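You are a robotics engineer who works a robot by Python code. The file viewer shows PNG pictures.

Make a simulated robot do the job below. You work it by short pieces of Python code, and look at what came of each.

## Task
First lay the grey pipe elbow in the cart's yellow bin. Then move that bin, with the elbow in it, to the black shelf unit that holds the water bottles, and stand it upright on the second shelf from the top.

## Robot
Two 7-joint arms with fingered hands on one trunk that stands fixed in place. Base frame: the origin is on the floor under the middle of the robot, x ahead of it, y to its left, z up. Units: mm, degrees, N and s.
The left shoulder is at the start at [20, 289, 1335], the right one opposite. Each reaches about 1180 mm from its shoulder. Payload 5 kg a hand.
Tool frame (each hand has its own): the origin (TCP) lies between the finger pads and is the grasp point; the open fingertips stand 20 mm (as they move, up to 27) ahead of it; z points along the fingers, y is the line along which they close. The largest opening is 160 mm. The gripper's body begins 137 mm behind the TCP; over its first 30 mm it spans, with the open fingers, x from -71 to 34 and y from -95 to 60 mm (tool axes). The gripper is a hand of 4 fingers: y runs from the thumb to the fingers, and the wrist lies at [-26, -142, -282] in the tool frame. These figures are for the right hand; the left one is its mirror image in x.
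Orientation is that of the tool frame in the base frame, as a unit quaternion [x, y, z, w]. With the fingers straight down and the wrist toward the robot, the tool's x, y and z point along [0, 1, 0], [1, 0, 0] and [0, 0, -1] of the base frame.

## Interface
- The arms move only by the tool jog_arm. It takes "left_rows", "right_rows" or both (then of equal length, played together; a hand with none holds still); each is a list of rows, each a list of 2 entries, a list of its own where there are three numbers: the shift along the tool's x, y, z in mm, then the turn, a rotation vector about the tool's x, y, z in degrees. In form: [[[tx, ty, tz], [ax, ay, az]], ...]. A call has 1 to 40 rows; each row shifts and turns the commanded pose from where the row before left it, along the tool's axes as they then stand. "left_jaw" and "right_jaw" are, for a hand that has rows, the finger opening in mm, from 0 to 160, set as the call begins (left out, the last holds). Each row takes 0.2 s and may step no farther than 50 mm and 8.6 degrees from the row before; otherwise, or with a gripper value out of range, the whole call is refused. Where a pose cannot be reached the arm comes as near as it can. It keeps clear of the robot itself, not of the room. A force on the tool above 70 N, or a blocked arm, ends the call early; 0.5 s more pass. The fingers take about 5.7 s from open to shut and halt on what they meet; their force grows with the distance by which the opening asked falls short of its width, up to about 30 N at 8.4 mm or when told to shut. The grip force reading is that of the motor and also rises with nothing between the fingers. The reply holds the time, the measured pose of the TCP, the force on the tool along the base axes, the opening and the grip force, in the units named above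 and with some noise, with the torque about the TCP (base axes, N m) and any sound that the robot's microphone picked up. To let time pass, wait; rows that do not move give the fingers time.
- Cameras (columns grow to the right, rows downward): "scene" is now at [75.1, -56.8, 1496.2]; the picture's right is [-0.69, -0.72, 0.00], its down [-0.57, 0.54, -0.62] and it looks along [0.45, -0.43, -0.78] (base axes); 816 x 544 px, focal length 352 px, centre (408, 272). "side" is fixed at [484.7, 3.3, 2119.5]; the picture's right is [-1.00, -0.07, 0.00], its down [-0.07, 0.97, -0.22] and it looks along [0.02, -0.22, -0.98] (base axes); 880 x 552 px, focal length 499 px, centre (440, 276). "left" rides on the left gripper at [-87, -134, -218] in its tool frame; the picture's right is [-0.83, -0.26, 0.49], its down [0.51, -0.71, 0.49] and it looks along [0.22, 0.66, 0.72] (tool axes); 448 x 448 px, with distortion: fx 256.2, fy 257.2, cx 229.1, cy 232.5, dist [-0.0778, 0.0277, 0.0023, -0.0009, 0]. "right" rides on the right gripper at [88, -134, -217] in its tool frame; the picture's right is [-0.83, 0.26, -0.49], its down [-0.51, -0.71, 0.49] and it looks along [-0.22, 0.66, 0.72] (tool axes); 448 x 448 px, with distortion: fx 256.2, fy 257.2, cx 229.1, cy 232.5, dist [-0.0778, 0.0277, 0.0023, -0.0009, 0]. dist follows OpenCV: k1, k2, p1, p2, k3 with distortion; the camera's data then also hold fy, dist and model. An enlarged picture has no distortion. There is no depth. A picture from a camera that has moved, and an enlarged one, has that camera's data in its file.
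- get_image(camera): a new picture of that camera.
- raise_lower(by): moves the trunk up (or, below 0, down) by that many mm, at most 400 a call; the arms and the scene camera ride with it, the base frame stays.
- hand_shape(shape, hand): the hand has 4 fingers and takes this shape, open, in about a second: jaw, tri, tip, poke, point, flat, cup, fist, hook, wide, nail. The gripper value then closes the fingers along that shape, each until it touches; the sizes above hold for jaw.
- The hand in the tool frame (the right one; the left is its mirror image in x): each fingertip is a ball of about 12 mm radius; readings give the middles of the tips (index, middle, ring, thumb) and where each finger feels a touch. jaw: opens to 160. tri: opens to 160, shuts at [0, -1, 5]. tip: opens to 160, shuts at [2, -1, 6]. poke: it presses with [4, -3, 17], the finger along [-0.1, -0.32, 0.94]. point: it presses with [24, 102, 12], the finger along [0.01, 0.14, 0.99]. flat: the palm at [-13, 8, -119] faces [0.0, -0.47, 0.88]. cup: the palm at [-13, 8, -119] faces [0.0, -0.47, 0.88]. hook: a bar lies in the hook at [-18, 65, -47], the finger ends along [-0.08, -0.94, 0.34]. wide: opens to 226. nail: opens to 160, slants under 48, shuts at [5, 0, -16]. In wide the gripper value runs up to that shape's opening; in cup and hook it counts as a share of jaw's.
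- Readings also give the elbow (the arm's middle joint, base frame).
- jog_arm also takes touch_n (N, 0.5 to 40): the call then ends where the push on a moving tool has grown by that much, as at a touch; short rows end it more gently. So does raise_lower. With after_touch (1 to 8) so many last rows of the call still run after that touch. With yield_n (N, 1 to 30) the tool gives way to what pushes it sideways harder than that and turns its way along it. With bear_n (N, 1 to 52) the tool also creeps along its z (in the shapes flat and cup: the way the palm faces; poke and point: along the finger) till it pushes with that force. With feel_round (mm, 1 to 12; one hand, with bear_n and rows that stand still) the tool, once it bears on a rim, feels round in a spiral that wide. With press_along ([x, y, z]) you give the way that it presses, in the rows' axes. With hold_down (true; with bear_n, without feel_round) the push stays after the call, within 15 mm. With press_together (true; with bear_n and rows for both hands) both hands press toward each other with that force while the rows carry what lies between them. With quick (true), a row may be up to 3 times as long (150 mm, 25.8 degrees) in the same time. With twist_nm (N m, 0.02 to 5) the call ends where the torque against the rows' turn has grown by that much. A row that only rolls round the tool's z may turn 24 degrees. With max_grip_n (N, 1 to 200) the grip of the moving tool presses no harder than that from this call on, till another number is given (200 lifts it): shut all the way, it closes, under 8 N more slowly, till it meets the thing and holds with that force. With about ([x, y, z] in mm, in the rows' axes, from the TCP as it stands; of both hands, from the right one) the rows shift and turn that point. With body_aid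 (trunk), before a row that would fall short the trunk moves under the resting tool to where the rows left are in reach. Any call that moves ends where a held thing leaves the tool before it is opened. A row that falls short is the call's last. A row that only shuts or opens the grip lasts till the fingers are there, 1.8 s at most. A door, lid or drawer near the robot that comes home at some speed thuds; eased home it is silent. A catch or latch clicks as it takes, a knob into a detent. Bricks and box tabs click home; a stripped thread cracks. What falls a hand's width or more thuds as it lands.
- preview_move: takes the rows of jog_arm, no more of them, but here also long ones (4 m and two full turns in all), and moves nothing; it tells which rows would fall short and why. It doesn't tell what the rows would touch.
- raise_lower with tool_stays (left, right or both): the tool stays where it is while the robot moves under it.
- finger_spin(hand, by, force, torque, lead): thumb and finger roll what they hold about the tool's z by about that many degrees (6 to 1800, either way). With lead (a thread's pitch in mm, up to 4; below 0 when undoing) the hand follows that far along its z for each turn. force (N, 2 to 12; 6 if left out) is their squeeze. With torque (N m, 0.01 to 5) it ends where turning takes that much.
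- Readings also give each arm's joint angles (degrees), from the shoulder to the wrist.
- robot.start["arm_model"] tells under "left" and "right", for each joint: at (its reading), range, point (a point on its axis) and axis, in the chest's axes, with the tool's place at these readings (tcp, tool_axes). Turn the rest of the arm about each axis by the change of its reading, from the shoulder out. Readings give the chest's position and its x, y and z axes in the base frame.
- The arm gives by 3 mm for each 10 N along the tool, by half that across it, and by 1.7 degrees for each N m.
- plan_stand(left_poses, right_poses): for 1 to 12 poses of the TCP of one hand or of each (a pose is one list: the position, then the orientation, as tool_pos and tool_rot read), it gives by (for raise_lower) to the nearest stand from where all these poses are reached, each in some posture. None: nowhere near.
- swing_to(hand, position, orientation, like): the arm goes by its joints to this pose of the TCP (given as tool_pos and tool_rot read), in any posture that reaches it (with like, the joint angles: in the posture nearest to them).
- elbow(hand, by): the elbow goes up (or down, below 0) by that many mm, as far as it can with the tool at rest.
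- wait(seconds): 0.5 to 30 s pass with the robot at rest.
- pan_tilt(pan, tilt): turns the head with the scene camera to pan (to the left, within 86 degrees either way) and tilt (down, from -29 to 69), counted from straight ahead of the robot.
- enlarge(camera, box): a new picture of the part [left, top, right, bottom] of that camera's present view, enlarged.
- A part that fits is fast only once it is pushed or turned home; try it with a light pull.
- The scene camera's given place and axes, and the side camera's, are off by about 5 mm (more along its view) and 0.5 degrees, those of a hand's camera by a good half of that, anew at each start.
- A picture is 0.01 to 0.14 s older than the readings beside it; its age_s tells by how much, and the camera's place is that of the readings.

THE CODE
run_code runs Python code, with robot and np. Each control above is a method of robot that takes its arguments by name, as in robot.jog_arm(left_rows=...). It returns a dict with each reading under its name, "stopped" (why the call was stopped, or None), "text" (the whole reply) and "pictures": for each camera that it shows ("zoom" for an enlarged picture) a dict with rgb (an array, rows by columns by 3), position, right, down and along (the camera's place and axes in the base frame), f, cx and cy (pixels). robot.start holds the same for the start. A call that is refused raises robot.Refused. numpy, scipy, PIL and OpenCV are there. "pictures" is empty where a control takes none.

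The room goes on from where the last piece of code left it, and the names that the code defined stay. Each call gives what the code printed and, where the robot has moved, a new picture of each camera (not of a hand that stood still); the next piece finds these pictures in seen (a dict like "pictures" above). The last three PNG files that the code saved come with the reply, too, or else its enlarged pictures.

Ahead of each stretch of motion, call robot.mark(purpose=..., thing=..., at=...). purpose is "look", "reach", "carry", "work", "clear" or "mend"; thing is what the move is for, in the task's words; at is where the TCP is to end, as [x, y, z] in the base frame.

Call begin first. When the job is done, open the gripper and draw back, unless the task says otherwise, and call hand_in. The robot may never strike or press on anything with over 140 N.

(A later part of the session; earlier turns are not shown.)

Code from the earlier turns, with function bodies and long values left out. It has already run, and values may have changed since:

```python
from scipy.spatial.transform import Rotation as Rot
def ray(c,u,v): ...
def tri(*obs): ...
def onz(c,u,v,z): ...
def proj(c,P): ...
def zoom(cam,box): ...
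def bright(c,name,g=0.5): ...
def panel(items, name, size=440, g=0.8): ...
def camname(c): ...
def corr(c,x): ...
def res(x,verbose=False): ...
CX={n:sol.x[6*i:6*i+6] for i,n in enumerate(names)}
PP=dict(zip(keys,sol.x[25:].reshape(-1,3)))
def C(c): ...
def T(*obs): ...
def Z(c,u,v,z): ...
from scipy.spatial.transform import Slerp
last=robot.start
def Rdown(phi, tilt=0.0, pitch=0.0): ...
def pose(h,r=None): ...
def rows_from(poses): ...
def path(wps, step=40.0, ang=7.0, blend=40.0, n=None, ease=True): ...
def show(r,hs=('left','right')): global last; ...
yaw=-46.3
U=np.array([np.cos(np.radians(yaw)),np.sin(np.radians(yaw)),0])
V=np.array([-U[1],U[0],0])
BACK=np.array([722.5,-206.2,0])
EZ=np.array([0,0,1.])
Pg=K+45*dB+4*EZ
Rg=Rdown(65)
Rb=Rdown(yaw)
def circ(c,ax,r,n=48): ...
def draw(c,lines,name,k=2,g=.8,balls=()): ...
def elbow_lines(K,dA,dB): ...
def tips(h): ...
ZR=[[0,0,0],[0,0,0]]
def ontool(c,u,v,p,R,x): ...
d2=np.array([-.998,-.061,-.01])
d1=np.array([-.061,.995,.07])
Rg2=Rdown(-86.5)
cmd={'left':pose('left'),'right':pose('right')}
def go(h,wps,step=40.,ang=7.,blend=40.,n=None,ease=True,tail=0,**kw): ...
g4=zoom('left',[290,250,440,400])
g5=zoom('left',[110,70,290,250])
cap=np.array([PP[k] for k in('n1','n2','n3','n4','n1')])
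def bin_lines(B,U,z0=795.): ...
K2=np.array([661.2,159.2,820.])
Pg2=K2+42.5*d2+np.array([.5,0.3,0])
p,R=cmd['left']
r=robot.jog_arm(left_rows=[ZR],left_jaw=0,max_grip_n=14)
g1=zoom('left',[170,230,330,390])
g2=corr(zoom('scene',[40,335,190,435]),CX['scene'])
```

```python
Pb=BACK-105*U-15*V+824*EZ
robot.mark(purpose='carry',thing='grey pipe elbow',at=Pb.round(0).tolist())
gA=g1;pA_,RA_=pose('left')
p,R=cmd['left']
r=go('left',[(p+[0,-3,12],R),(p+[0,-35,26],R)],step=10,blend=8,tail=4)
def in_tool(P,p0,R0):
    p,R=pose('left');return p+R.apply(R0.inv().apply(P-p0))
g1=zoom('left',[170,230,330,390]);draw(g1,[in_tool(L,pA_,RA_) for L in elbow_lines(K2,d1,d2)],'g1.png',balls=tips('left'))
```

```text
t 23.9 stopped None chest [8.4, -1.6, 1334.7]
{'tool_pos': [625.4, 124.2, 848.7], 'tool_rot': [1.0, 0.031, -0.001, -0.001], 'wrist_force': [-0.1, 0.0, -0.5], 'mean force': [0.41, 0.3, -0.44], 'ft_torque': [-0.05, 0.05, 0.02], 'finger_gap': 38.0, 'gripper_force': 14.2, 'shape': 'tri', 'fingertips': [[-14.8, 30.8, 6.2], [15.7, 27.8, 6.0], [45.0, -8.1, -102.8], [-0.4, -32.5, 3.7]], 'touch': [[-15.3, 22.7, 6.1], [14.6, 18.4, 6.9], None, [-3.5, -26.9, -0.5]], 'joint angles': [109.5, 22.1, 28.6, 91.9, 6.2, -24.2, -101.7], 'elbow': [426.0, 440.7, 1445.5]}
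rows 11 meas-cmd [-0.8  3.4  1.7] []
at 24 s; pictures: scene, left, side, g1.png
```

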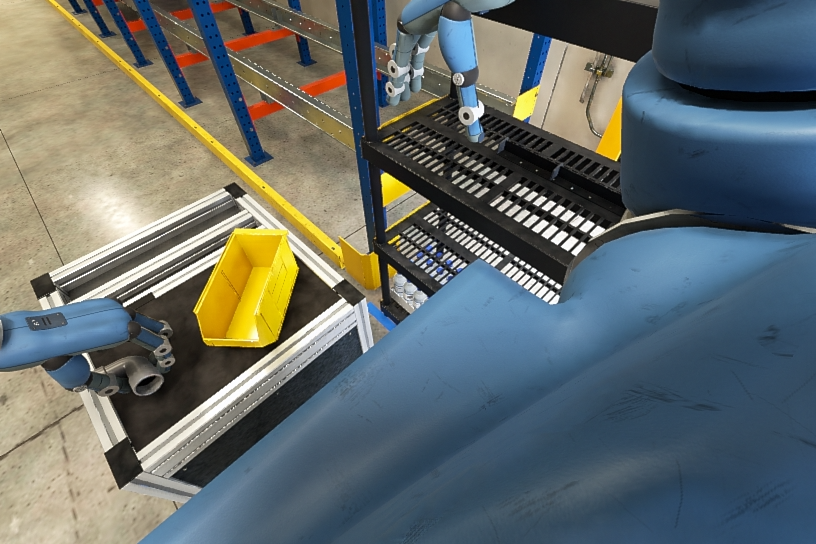

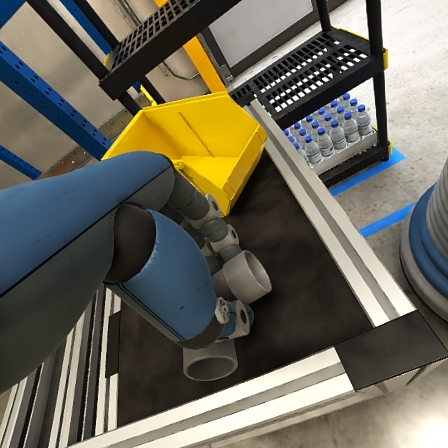

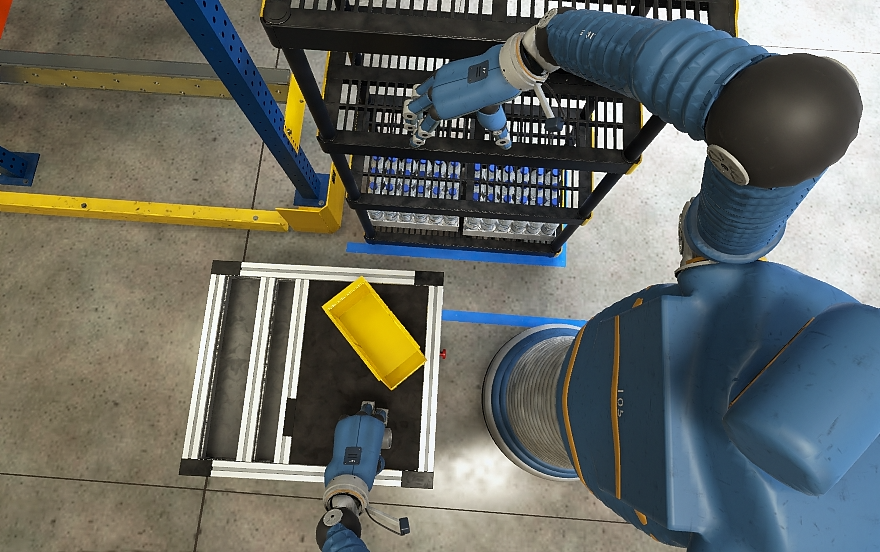

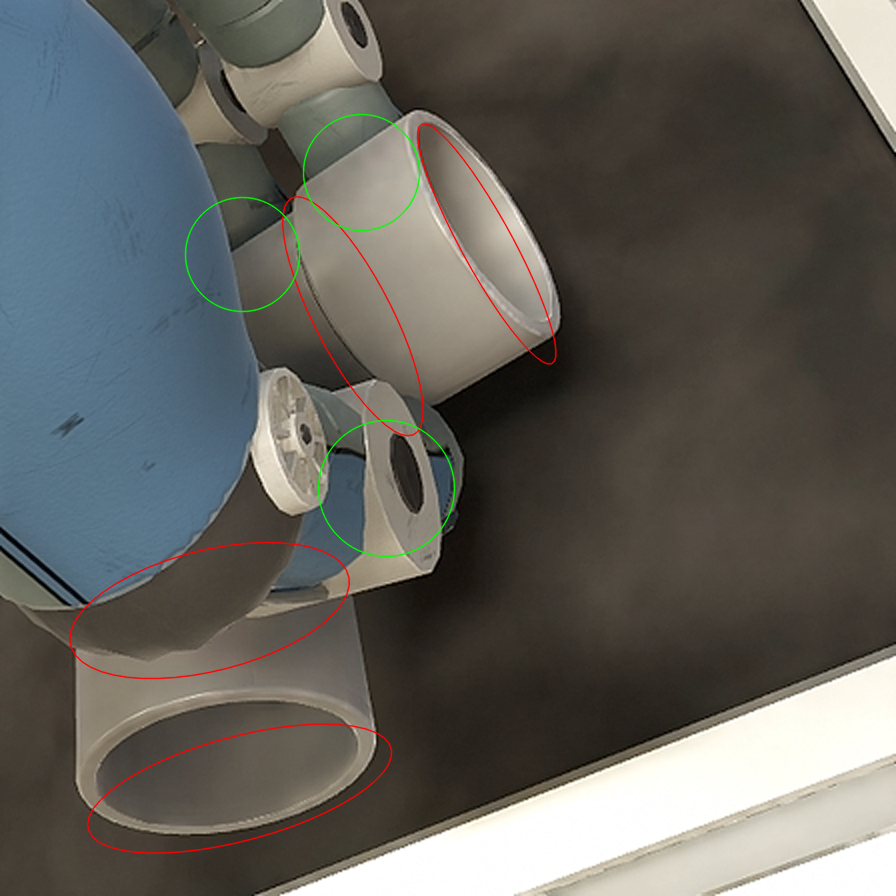

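```python
Pb=BACK-105*U-14*V+824*EZ
p,R=cmd['left']
r=go('left',[(np.array([628,108,945.]),Rdown(-80)),(np.array([632,55,978.]),Rdown(-70)),(Pb+156*EZ,Rb),(Pb+130*EZ,Rb)],step=22,ang=4,blend=22)
g1=zoom('left',[130,200,370,440]);draw(g1,bin_lines(BACK,U),'g1.png',balls=tips('left'))
g2=corr(zoom('scene',[130,190,330,360]),CX['scene']);draw(g2,bin_lines(BACK,U),'g2.png',k=1.5,balls=tips('left'))
g3=corr(zoom('side',[300,270,480,400]),CX['side']);draw(g3,bin_lines(BACK,U),'g3.png',k=1.5,balls=tips('left'))
```

```text
t 29.2 stopped None chest [9.1, -3.6, 1335.1]
{'tool_pos': [642.1, -137.3, 957.1], 'tool_rot': [0.928, 0.373, 0.0, 0.005], 'wrist_force': [-0.2, -0.1, -0.2], 'ft_torque': [-0.04, -0.01, -0.02], 'finger_gap': 38.3, 'gripper_force': 14.1, 'shape': 'tri', 'fingertips': [[-14.8, 30.8, 6.2], [15.9, 28.3, 5.8], [44.7, -7.1, -103.5], [-0.4, -32.5, 3.7]], 'touch': [[-14.7, 22.2, 6.4], [14.8, 18.0, 6.0], None, [-2.8, -27.8, 1.5]], 'joint angles': [125.3, -9.6, 31.0, 97.8, 33.7, 7.0, -61.2], 'elbow': [394.7, 195.9, 1561.9]}
rows 20 meas-cmd [2.3 2.7 3.1] []
at 29 s; pictures: scene, left, side, g1.png, g2.png, g3.png
```

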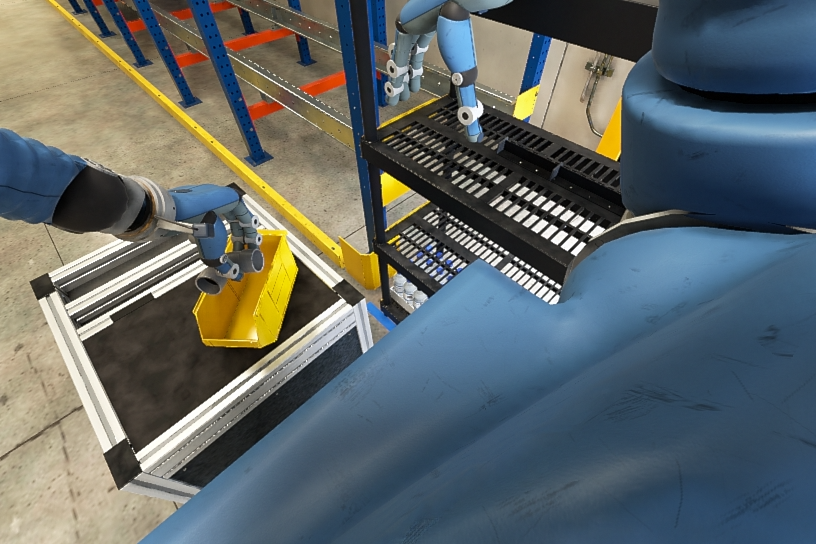

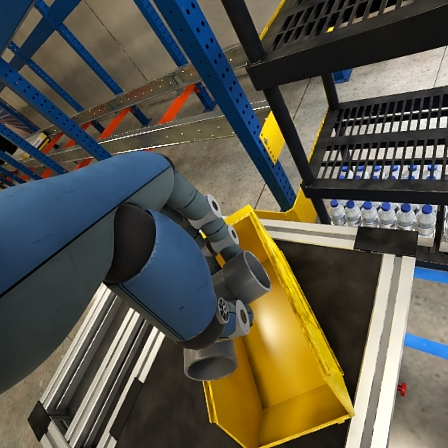

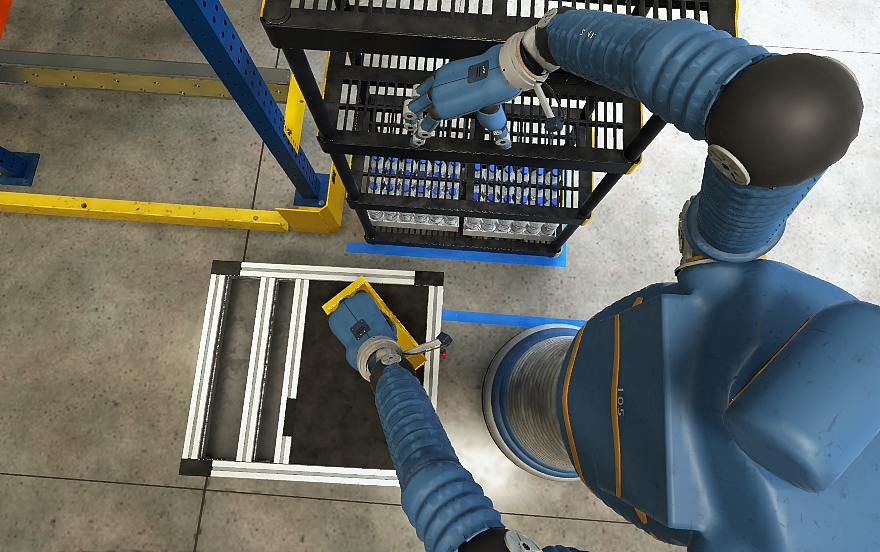

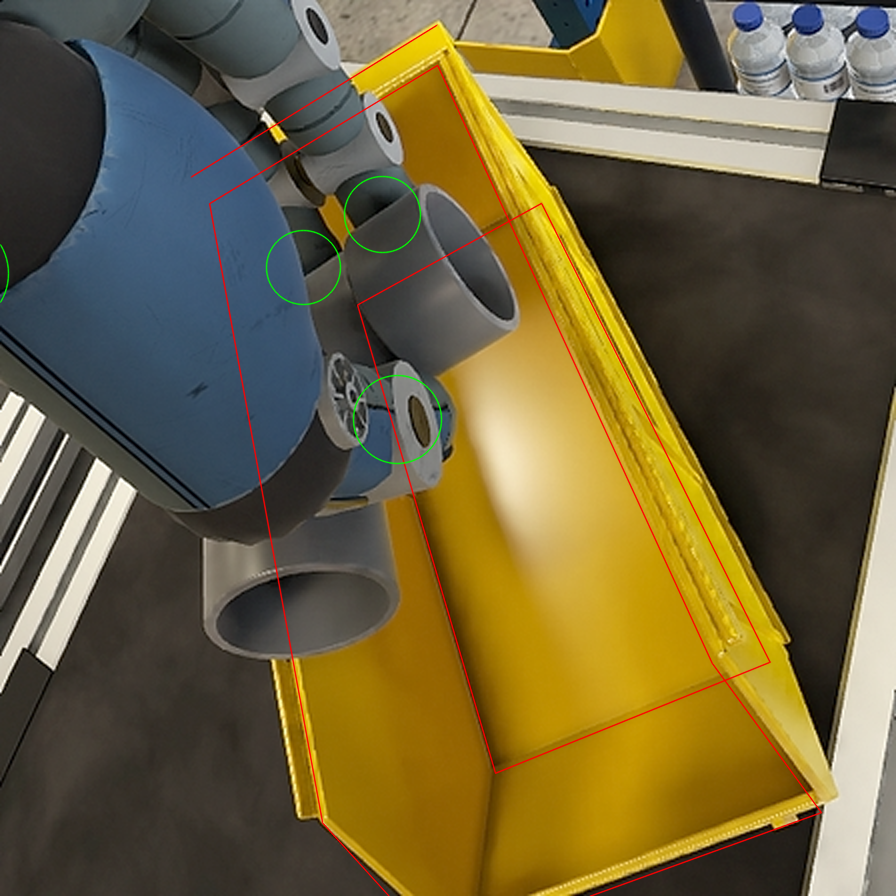

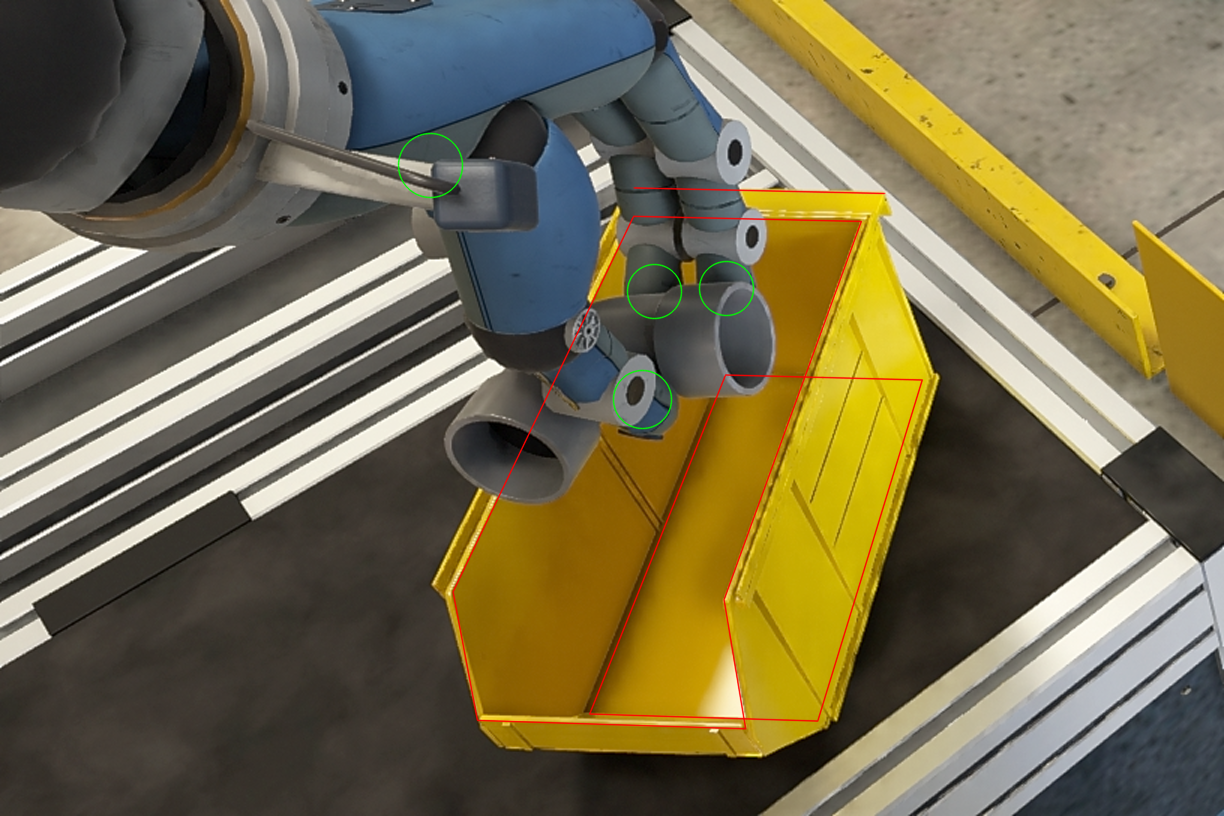

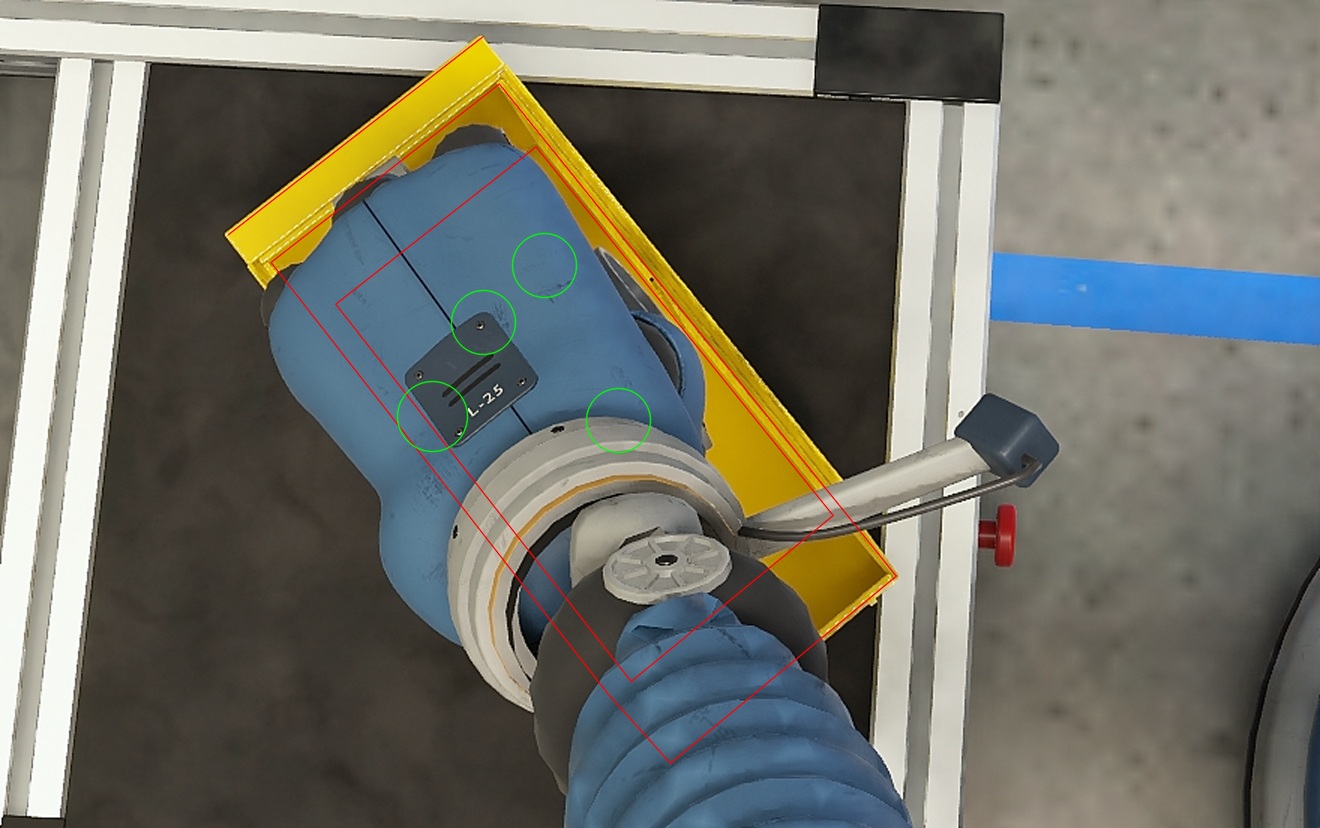

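```python
def bc(P):
    d=np.array(P)-BACK;return np.array([-d@U,d@V,P[2]]).round(1)
p,R=pose('left');print('tcp',bc(p))
for n,a,b in [('mouth2',(471,258),(746,339)),('mouth1',(302,612),(508,459)),('thumbcap',(350,398),(585,329)),('idxPIP',(317,20),(735,151)),('thumbIP',(420,419),(636,390)),('rimFL',(322,820),(455,592)),('rimFR',(718,656),(726,600)),('rimBR',(440,62),(861,221))]:
    P,e=tri((g1,a[0]/2,a[1]/2),(g2,b[0]/1.5,b[1]/1.5));print(n,bc(P),e,R.inv().apply(P-p).round(1))
print('side: mouth edge',bc(onz(g3,648/1.5,298/1.5,960)),'hand left',bc(onz(g3,272/1.5,360/1.5,1085)),bc(onz(g3,262/1.5,315/1.5,1065)),'thumb right',bc(onz(g3,700/1.5,365/1.5,1075)))
```

```text
tcp [105.4 -10.5 957.1]
mouth2 [109.7 -48.1 960.5] [0.4, 0.4] [-37.6  -4.4  -3.3]
mouth1 [174.6  25.7 960.7] [1.1, 1.1] [ 36.3 -69.2  -4.4]
thumbcap [ 171.5  -36.4 1038.5] [1.1, 1.1] [-26.1 -65.4 -81.9]
idxPIP [  58.2  -47.3 1018.2] [0.2, 0.2] [-37.1  47.7 -60.5]
thumbIP [155.  -27.1 982.7] [1.1, 1.1] [-16.6 -49.4 -26. ]
rimFL [209.3  55.6 916.3] [0.3, 0.3] [  66.4 -104.2   39.6]
rimFR [209.6 -56.4 917.6] [0.7, 0.7] [ -45.5 -104.7   38.7]
rimBR [  3.4 -57.2 921.9] [0.2, 0.2] [-46.7 101.5  36.3]
side: mouth edge [110.1 -47.2 960. ] hand left [  70.2   62.4 1085. ] [  51.2   57.7 1065. ] thumb right [ 159.  -45. 1075.]
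at 29 s; pictures: none, as the robot has not moved
```

```python
p,R=cmd['left'];off=pose('left')[0]-p
tgt=BACK-105*U-13*V-off*[1,1,0]
r=go('left',[(tgt+940*EZ,R),(tgt+834*EZ,R)],step=16,blend=5)
if r['stopped'] is None and np.linalg.norm(r['left_wrist_force'])<3:
    r=go('left',[(tgt+815*EZ,R)],step=2.5,ease=False,touch_n=2.5)
print(bc(pose('left')[0]))
g2=corr(zoom('scene',[150,205,330,360]),CX['scene']);draw(g2,bin_lines(BACK,U),'g2.png',k=1.5,balls=tips('left'))
```

```text
t 31.6 stopped None chest [8.9, -2.5, 1334.7]
{'tool_pos': [640.0, -139.6, 837.4], 'tool_rot': [0.928, 0.373, 0.0, 0.005], 'wrist_force': [0.1, -0.2, -0.5], 'ft_torque': [0.01, 0.03, -0.02], 'finger_gap': 38.3, 'gripper_force': 13.9, 'shape': 'tri', 'fingertips': [[-14.8, 30.8, 6.2], [15.9, 28.3, 5.8], [44.7, -7.1, -103.5], [-0.4, -32.5, 3.7]], 'touch': [[-15.1, 22.5, 6.5], [14.9, 17.4, 6.9], None, [-3.5, -28.1, 0.8]], 'joint angles': [109.4, -7.8, 32.5, 91.9, 28.0, 15.0, -64.9], 'elbow': [446.9, 210.3, 1453.4]}
rows 10 meas-cmd [1.7 2.3 3.4] []
t 33.6 stopped stopped in row 7 (left hand): the force on the tool changed by as much as was asked; the commanded pose now lies on the row's line, as far along as the tool got chest [9.0, -2.6, 1334.6]
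{'tool_pos': [638.6, -139.7, 824.7], 'tool_rot': [0.928, 0.372, 0.0, 0.005], 'wrist_force': [-0.1, -0.2, 0.9], 'ft_torque': [0.01, 0.01, 0.02], 'finger_gap': 38.3, 'gripper_force': 13.8, 'shape': 'tri', 'fingertips': [[-14.8, 30.8, 6.2], [15.9, 28.3, 5.8], [44.7, -7.1, -103.5], [-0.4, -32.5, 3.7]], 'touch': [[-15.7, 21.8, 6.4], [15.2, 17.7, 6.8], None, [-3.2, -27.1, 0.7]], 'joint angles': [107.9, -7.8, 32.5, 91.2, 27.0, 15.6, -64.8], 'elbow': [446.4, 208.4, 1443.6]}
rows 8 meas-cmd [0. 0. 0.] []
[106.  -14.7 824.7]
at 34 s; pictures: scene, left, side, g2.png
```

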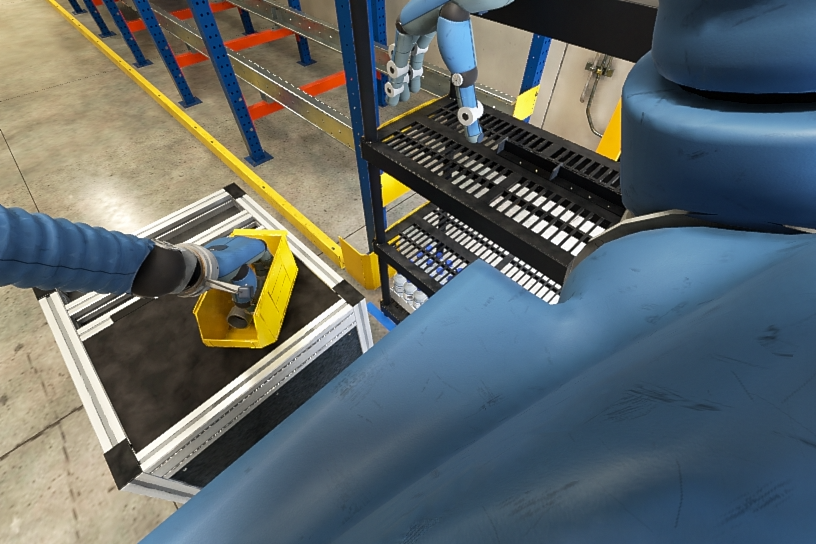

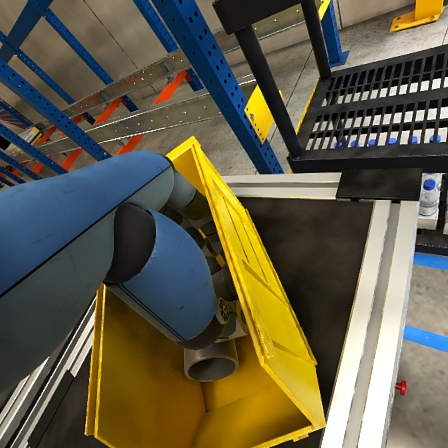

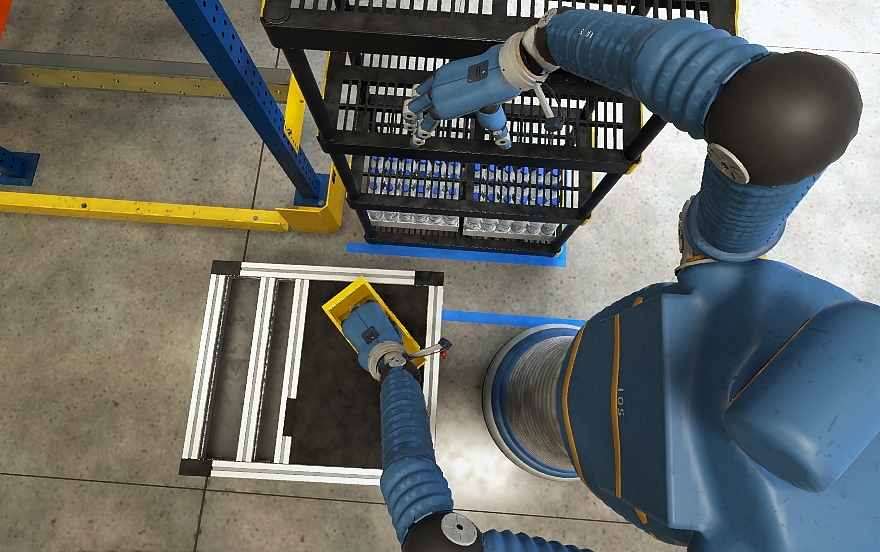

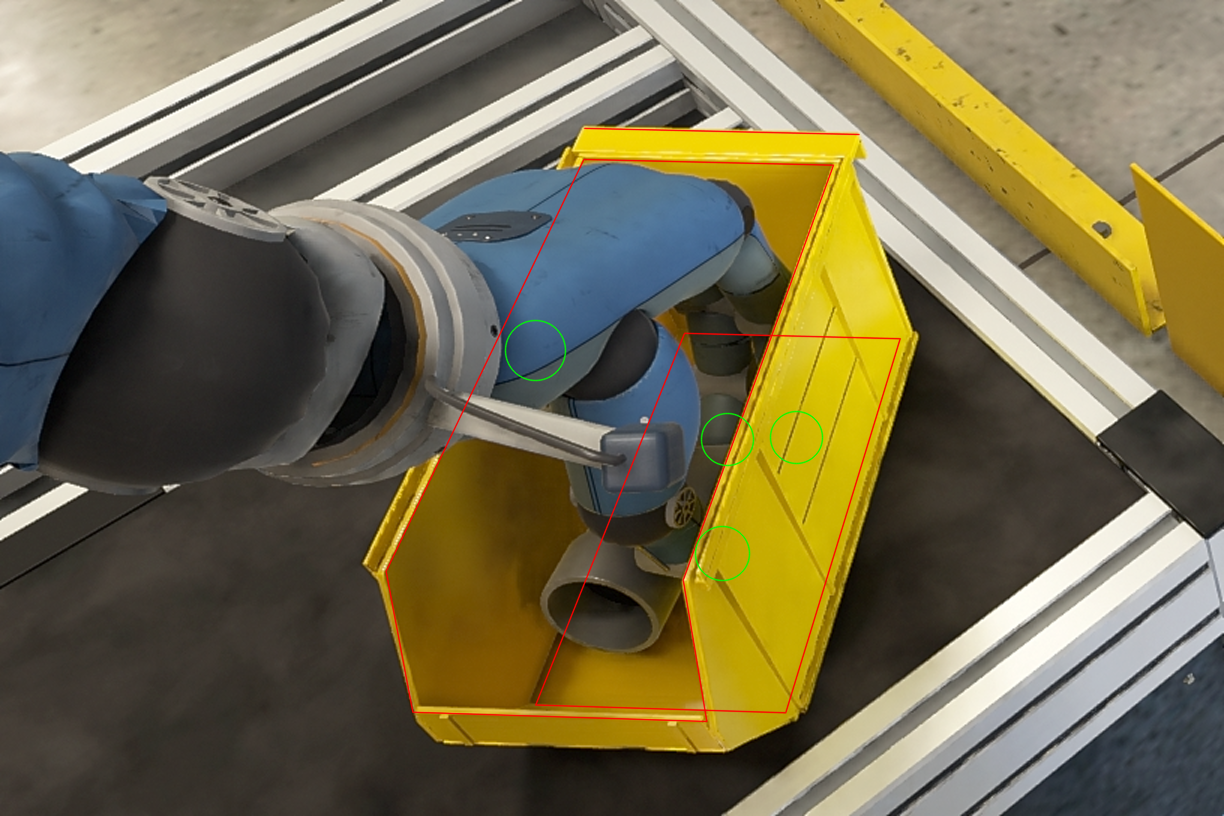

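```python
park=np.array([600,190,1080.])
robot.mark(purpose='clear',thing='grey pipe elbow',at=park.tolist())
p,R=cmd['left']
r=robot.jog_arm(left_rows=[ZR],left_jaw=58);show(r,['left'])
r=go('left',[(p+45*EZ-1*V,R)],step=15)
print(r['text'][:700])
if r['stopped'] is None and 'left_touch' not in r:
    r=go('left',[(p+170*EZ,R),(park,R)],step=42,blend=35)
g2=corr(zoom('scene',[150,205,330,360]),CX['scene']);draw(g2,bin_lines(BACK,U),'g2.png',k=1.5)
g3=corr(zoom('side',[300,270,480,400]),CX['side']);draw(g3,bin_lines(BACK,U),'g3.png',k=1.5)
g1=corr(zoom('right',[0,130,120,250]),CX['right']);draw(g1,bin_lines(BACK,U),'g1.png',k=2)
```

```text
t 35.2 stopped None chest [8.9, -2.5, 1334.6]
{'tool_pos': [638.5, -139.5, 824.9], 'tool_rot': [0.928, 0.372, 0.0, 0.005], 'wrist_force': [-0.3, -0.3, 0.0], 'mean force': [0.02, -0.1, -0.02], 'ft_torque': [-0.03, 0.06, -0.01], 'finger_gap': 58.5, 'gripper_force': 0.1, 'shape': 'tri', 'fingertips': [[-15.2, 41.0, 6.0], [16.0, 40.2, 6.4], [44.9, -11.2, -86.5], [0.4, -43.3, 4.8]], 'joint angles': [107.9, -7.8, 32.5, 91.2, 27.0, 15.6, -64.8], 'elbow': [446.4, 208.4, 1443.6]}
t 36.7 stopped None chest [8.8, -2.5, 1334.6]
{'tool_pos': [639.4, -139.8, 870.0], 'tool_rot': [0.928, 0.373, 0.0, 0.005], 'wrist_force': [0.6, 0.6, 0.0], 'ft_torque': [0.0, 0.03, 0.0], 'finger_gap': 58.5, 'gripper_force': 0.0, 'shape': 'tri', 'fingertips': [[-15.2, 41.0, 6.0], [16.0, 40.2, 6.4], [44.9, -11.2, -86.5], [0.4, -43.3, 4.8]], 'joint angles': [113.9, -8.5, 32.1, 93.9, 29.3, 13.3, -63.3], 'elbow': [433.8, 204.9, 1488.2]}
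rows 5 meas-cmd [1.5 0.6 0.3] []
t: 36.7
left_tool_pos: [639.4, -139.8, 870.0]
left_tool_rot: [0.928, 0.373, 0.0, 0.005]
left_wrist_force: [0.6, 0.6, 0.0]
left_ft_torque: [0.0, 0.03, 0.0]
left_finger_gap: 58.5
left_gripper_force: 0.0
left_shape: tri
left_fingertips: [[-15.2, 41.0, 6.0], [16.0, 40.2, 6.4], [44.9, -11.2, -86.5], [0.4, -43.3, 4.8]]
left_joint angles: [113.9, -8.5, 32.1, 93.9, 29.3, 13.3, -63.3]
left_elbow: [433.8, 204.9, 1488.2]
right_tool_pos: [474.1, -506.9, 1190.8]
right_tool_rot: [0.707, 0.707, 0.0, -0.001]
right_wrist_force: [0.2, -0.6, 0.3]
right_ft_torque: [-0.02, 0.03, -0.01]
right_finger_gap: 159.5
right_gripper_force: 0.0
right_shape: jaw
right_fingertips: [[10.9, 91.7, 5.2], [-19.0, 91.6, 5.8], [-47
t 40.4 stopped None chest [7.0, -0.6, 1335.2]
{'tool_pos': [602.5, 188.9, 1082.7], 'tool_rot': [0.928, 0.373, 0.0, 0.004], 'wrist_force': [0.5, 0.6, -0.1], 'ft_torque': [-0.02, 0.06, -0.01], 'finger_gap': 58.5, 'gripper_force': 0.0, 'shape': 'tri', 'fingertips': [[-15.2, 41.0, 6.0], [16.0, 40.2, 6.4], [44.9, -11.2, -86.5], [0.4, -43.3, 4.8]], 'joint angles': [147.8, 23.3, 13.0, 119.2, 22.5, -7.0, -74.9], 'elbow': [269.6, 460.5, 1665.9]}
rows 14 meas-cmd [ 2.5 -1.1  2.7] []
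at 40 s; pictures: scene, left, side, g2.png, g3.png, g1.png
```

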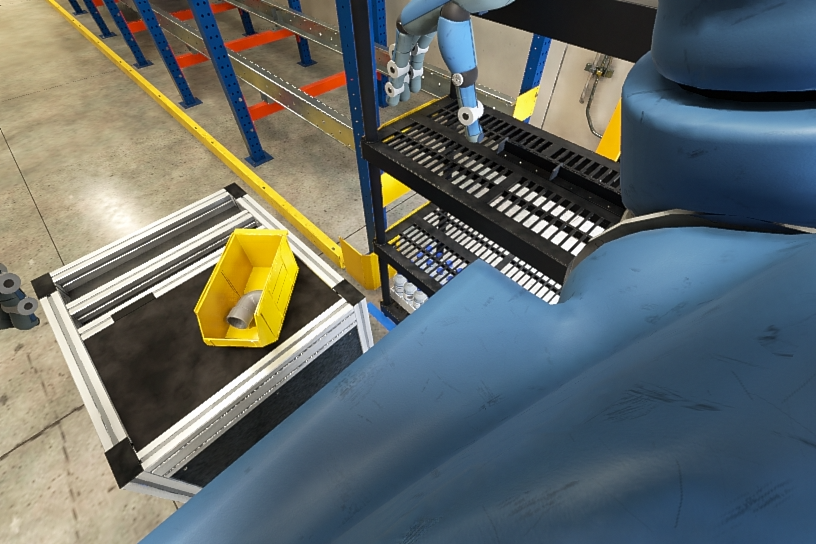

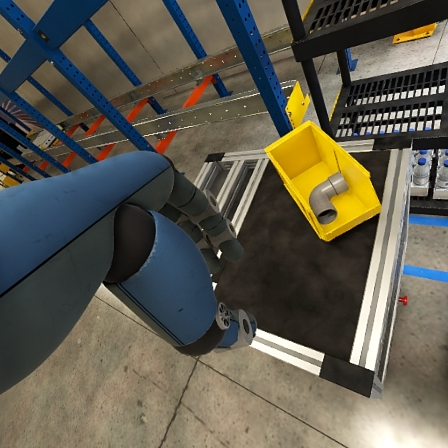

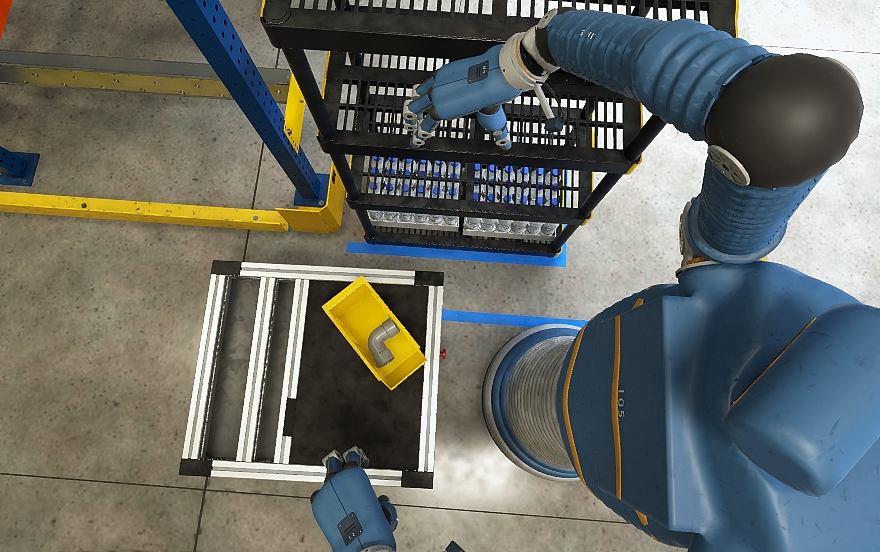

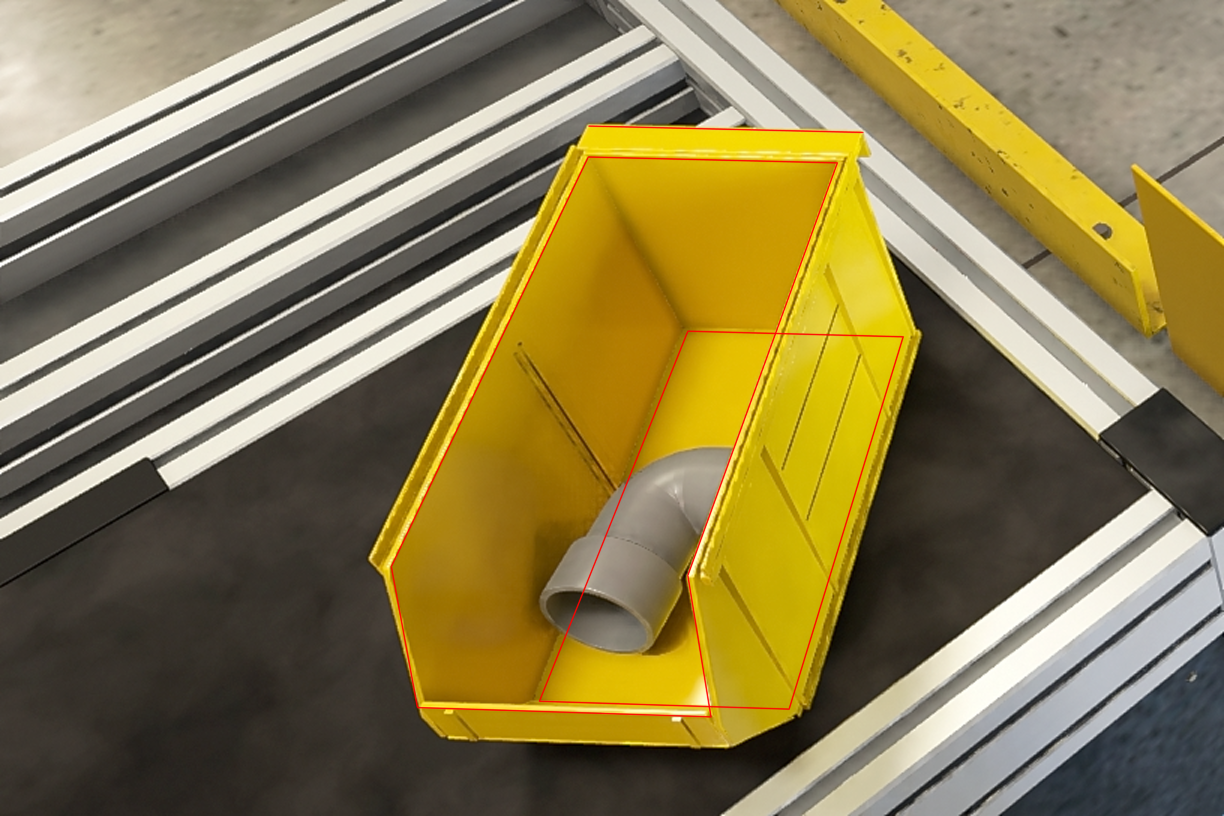

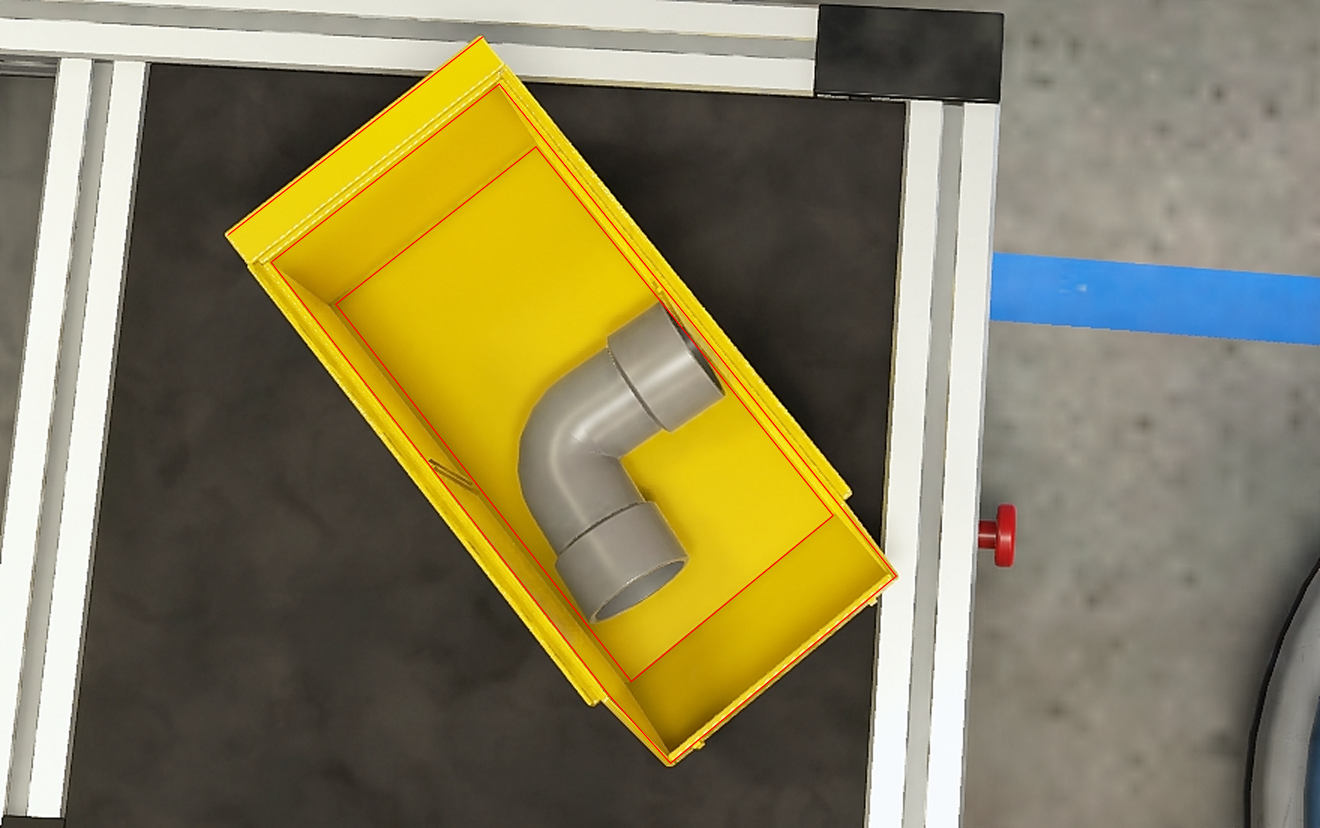

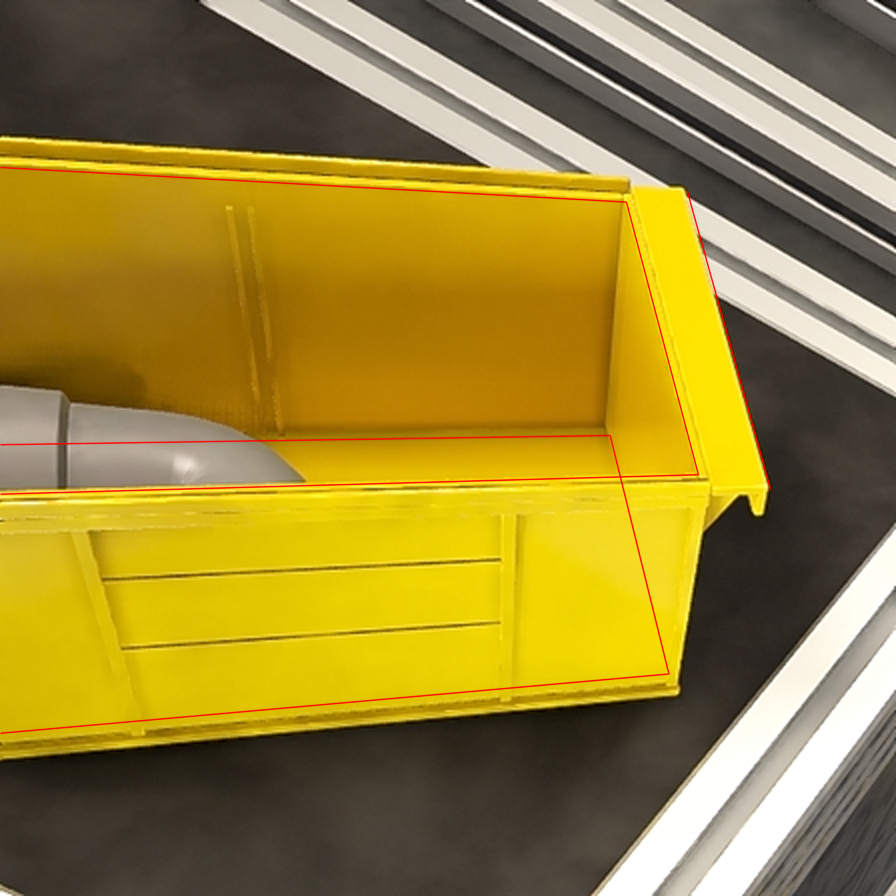

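```python
AM=robot.start['arm_model']
def fk(h,q,r=None):
    r=r or last;m=AM[h];A=np.array(r['chest axes']).T;c=np.array(r['chest position'])
    R=A.copy();t=c.copy();pts=[];axs=[]
    for i in range(7):
        p=np.array(m['point'][i]);a=np.array(m['axis'][i]);a=a/np.linalg.norm(a)
        pts.append(R@p+t);axs.append(R@a)
        Ri=Rot.from_rotvec(a*np.radians(q[i]-m['at'][i])).as_matrix()
        t=R@(p-Ri@p)+t;R=R@Ri
    return R@np.array(m['tcp'])+t,Rot.from_matrix(R@np.array(m['tool_axes']).T),np.array(pts),np.array(axs)
def follow(h,q,ps):
    q=np.array(q,float);out=[];lo,hi=np.array(AM[h]['range']).T
    for P,Rr in ps:
        for it in range(8):
            p,R,pts,axs=fk(h,q);e=np.r_[(P-p)/1000,(Rr*R.inv()).as_rotvec()]
            J=np.r_[np.cross(axs,(p-pts)/1000).T,axs.T]
            q=np.clip(q+.6*np.degrees(J.T@np.linalg.solve(J@J.T+1e-5*np.eye(6),e)),lo,hi)
        out.append(q.copy())
    return out
for h in('left','right'):
    p,R,pts,axs=fk(h,last[h+'_joint angles']);print(p.round(),last[h+'_tool_pos'],pts[3].round(),last[h+'_elbow'])
# check of the guess against the left arm's own earlier moves
q=follow('left',robot.start['left_joint angles'],path([pose('left',robot.start),(Pg+130*EZ,Rg),(Pg+65*EZ,Rg)]))[-1];print(q.round(),'was 112.5,-10.9,26.5,78.7,107.7,61.6,-41.8')
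q=follow('left',[128.8,-5.1,30.0,98.2,91.4,47.2,-56.2],path([(np.array([719.9,76,997.3]),Rot.from_quat([.495,.869,0,0])),(Pg2+110*EZ,Rg2),(Pg2+58*EZ,Rg2)]))[-1];print(q.round(),'was 114.1,24.9,26.0,94.8,6.6,-26.4,-102.9')
TAU=60
Rw=Rdown(yaw+90,-TAU);print(Rw.as_matrix().T.round(2))
Pw=BACK-120*U-57.5*V+883*EZ
Ppre=Pw+45*EZ*2-30*U
Rs=Rdown(0,-TAU);Ps=np.array([603,-752,942+883-796.])
W=[pose('right'),(np.array([500,-400,1170.]),Rdown(8,-8)),(Ppre,Rw),(Pw,Rw),(Pw+90*EZ,Rw),(np.array([603,-380,1060.]),Rs),(Ps+25*EZ,Rs),(Ps,Rs)]
q=last['right_joint angles']
for a,b in zip(W[:-1],W[1:]):
    q=follow('right',q,path([a,b]))[-1];p,R,pts,axs=fk('right',q);print(b[0].round(),q.round(),'elbow',pts[3].round(),'fore',pts[4].round(),'wrist',pts[5].round())
print(robot.preview_move(right_rows=rows_from(W))['text'])
```

```text
[ 595.  192. 1087.] [602.5, 188.9, 1082.7] [ 268.  461. 1668.] [269.6, 460.5, 1665.9]
[ 466. -503. 1197.] [473.6, -505.0, 1191.9] [ 198. -238. 1745.] [198.7, -243.3, 1744.9]
[112. -14.  24.  76. 112.  60. -44.] was 112.5,-10.9,26.5,78.7,107.7,61.6,-41.8
[ 113.   24.   26.   93.    8.  -27. -104.] was 114.1,24.9,26.0,94.8,6.6,-26.4,-102.9
[[-0.35  0.36 -0.87]
 [ 0.72  0.69  0.  ]
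 [ 0.6  -0.63 -0.5 ]]
[ 500. -400. 1170.] [159. -23. -36. 138. -81.  41.  64.] elbow [ 196. -133. 1719.] fore [ 267. -224. 1646.] wrist [ 357. -407. 1453.]
[ 577. -137.  973.] [126. -23.  24. 131.  38.  77. -71.] elbow [ 367.  -99. 1549.] fore [ 370.  -77. 1414.] wrist [ 317.  -70. 1138.]
[ 598. -159.  883.] [111. -23.  16. 123.  32.  81. -69.] elbow [ 411. -103. 1454.] fore [ 407.  -89. 1318.] wrist [ 335.  -91. 1047.]
[ 598. -159.  973.] [125. -20.  21. 131.  34.  77. -72.] elbow [ 378. -120. 1548.] fore [ 385.  -99. 1413.] wrist [ 335.  -91. 1137.]
[ 603. -380. 1060.] [134.  -7.  16. 122.  70.  68. -85.] elbow [ 362. -225. 1619.] fore [ 416. -195. 1497.] wrist [ 460. -149. 1224.]
[ 603. -752. 1054.] [136.  23. -18. 116.  25.  53. -80.] elbow [ 328. -468. 1607.] fore [ 390. -496. 1488.] wrist [ 461. -521. 1218.]
[ 603. -752. 1029.] [133.  24. -17. 115.  24.  55. -79.] elbow [ 341. -475. 1587.] fore [ 399. -501. 1466.] wrist [ 461. -521. 1193.]
right hand would fall short: row 2 (row 2: joint 2, 4 at its end (1 is at the shoulder); short by 242.0 mm and 45.0 degrees; another posture of the arm reaches the last pose; with body_aid the robot looks for a place from which the rows are in reach)
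right fingertips at the last pose, as now bent (base frame): [[693.0, -751.0, 1018.0], [694.0, -766.0, 1044.0], [695.0, -776.0, 1072.0], [509.0, -754.0, 1029.0]]
at 40 s; pictures: scene, side
```

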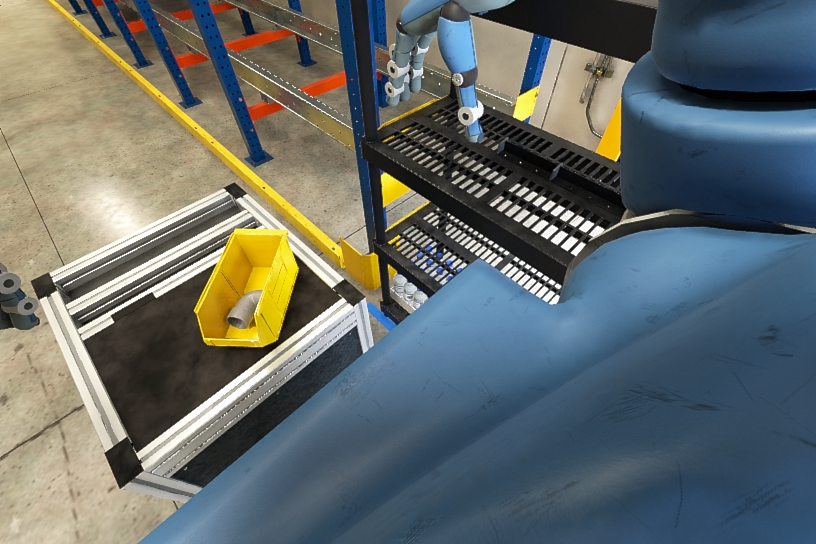

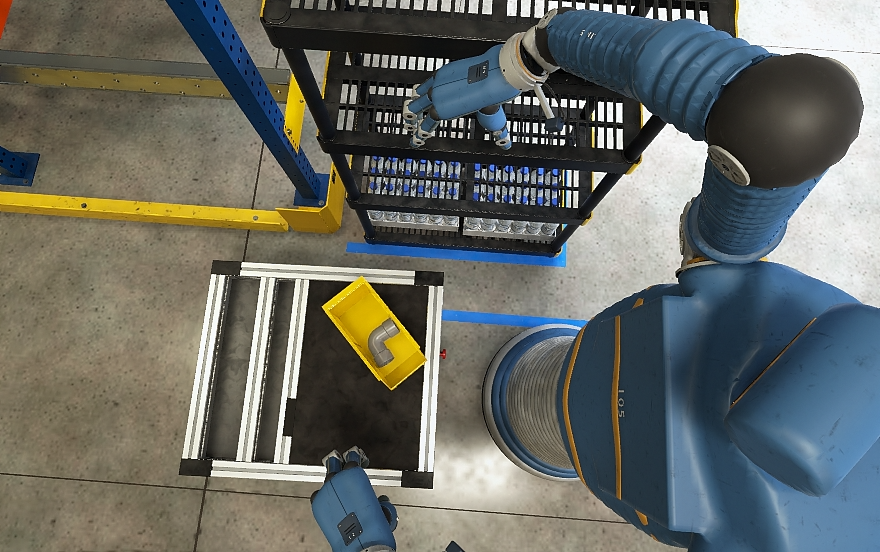

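```python
WR=np.array([-26,-142,-282.])
def bez(a,b,ctrl,n=24,rp=1.0):
    # wrist follows a quadratic Bezier, the tool turns smoothly
    w0=a[0]+a[1].apply(WR);w1=b[0]+b[1].apply(WR);sl=Slerp([0,1],Rot.concatenate([a[1],b[1]]));out=[]
    for t in np.linspace(0,1,n+1)[1:]:
        w=(1-t)**2*w0+2*t*(1-t)*np.array(ctrl)+t*t*w1;R=sl(t**rp);out.append((w-R.apply(WR),R))
    return out
cmd['right']=pose('right',robot.start)
Ppre=Pw+80*EZ-10*U
for ctrl in [(560,-300,1300),(620,-300,1300),(560,-400,1200),(500,-450,1150),(600,-200,1400),(700,-300,1300)]:
    wp=bez(cmd['right'],(Ppre,Rw),ctrl)+[(Pw,Rw)]
    ps=path([cmd['right']]+wp,blend=25)
    Q=np.array(follow('right',last['right_joint angles'],ps))
    print(ctrl,len(ps),'q2 min',Q[:,1].min().round(),'q4 max',Q[:,3].max().round(),'q6 min',Q[:,5].min().round(),'maxstep',np.abs(np.diff(Q,axis=0)).max().round(),Q[-1].round(),'minz',min(p[2] for p,_ in wp[:-1]).round(),robot.preview_move(right_rows=rows_from(ps))['text'][:160].split('\n')[0])
```

```text
(560, -300, 1300) 18 q2 min -23.0 q4 max 131.0 q6 min 40.0 maxstep 17.0 [111. -23.  16. 123.  32.  81. -69.] minz 963.0 every row is in reach
(620, -300, 1300) 19 q2 min -23.0 q4 max 131.0 q6 min 38.0 maxstep 18.0 [111. -23.  16. 123.  32.  81. -69.] minz 963.0 every row is in reach
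(560, -400, 1200) 19 q2 min -23.0 q4 max 131.0 q6 min 41.0 maxstep 15.0 [111. -23.  16. 123.  32.  81. -69.] minz 962.0 every row is in reach
(500, -450, 1150) 19 q2 min -23.0 q4 max 132.0 q6 min 41.0 maxstep 14.0 [111. -23.  16. 123.  32.  81. -69.] minz 951.0 every row is in reach
(600, -200, 1400) 18 q2 min -23.0 q4 max 131.0 q6 min 29.0 maxstep 21.0 [111. -23.  16. 123.  32.  81. -69.] minz 963.0 every row is in reach
(700, -300, 1300) 20 q2 min -23.0 q4 max 131.0 q6 min 35.0 maxstep 19.0 [111. -23.  16. 123.  32.  81. -69.] minz 963.0 every row is in reach
at 40 s; pictures: scene, side
```

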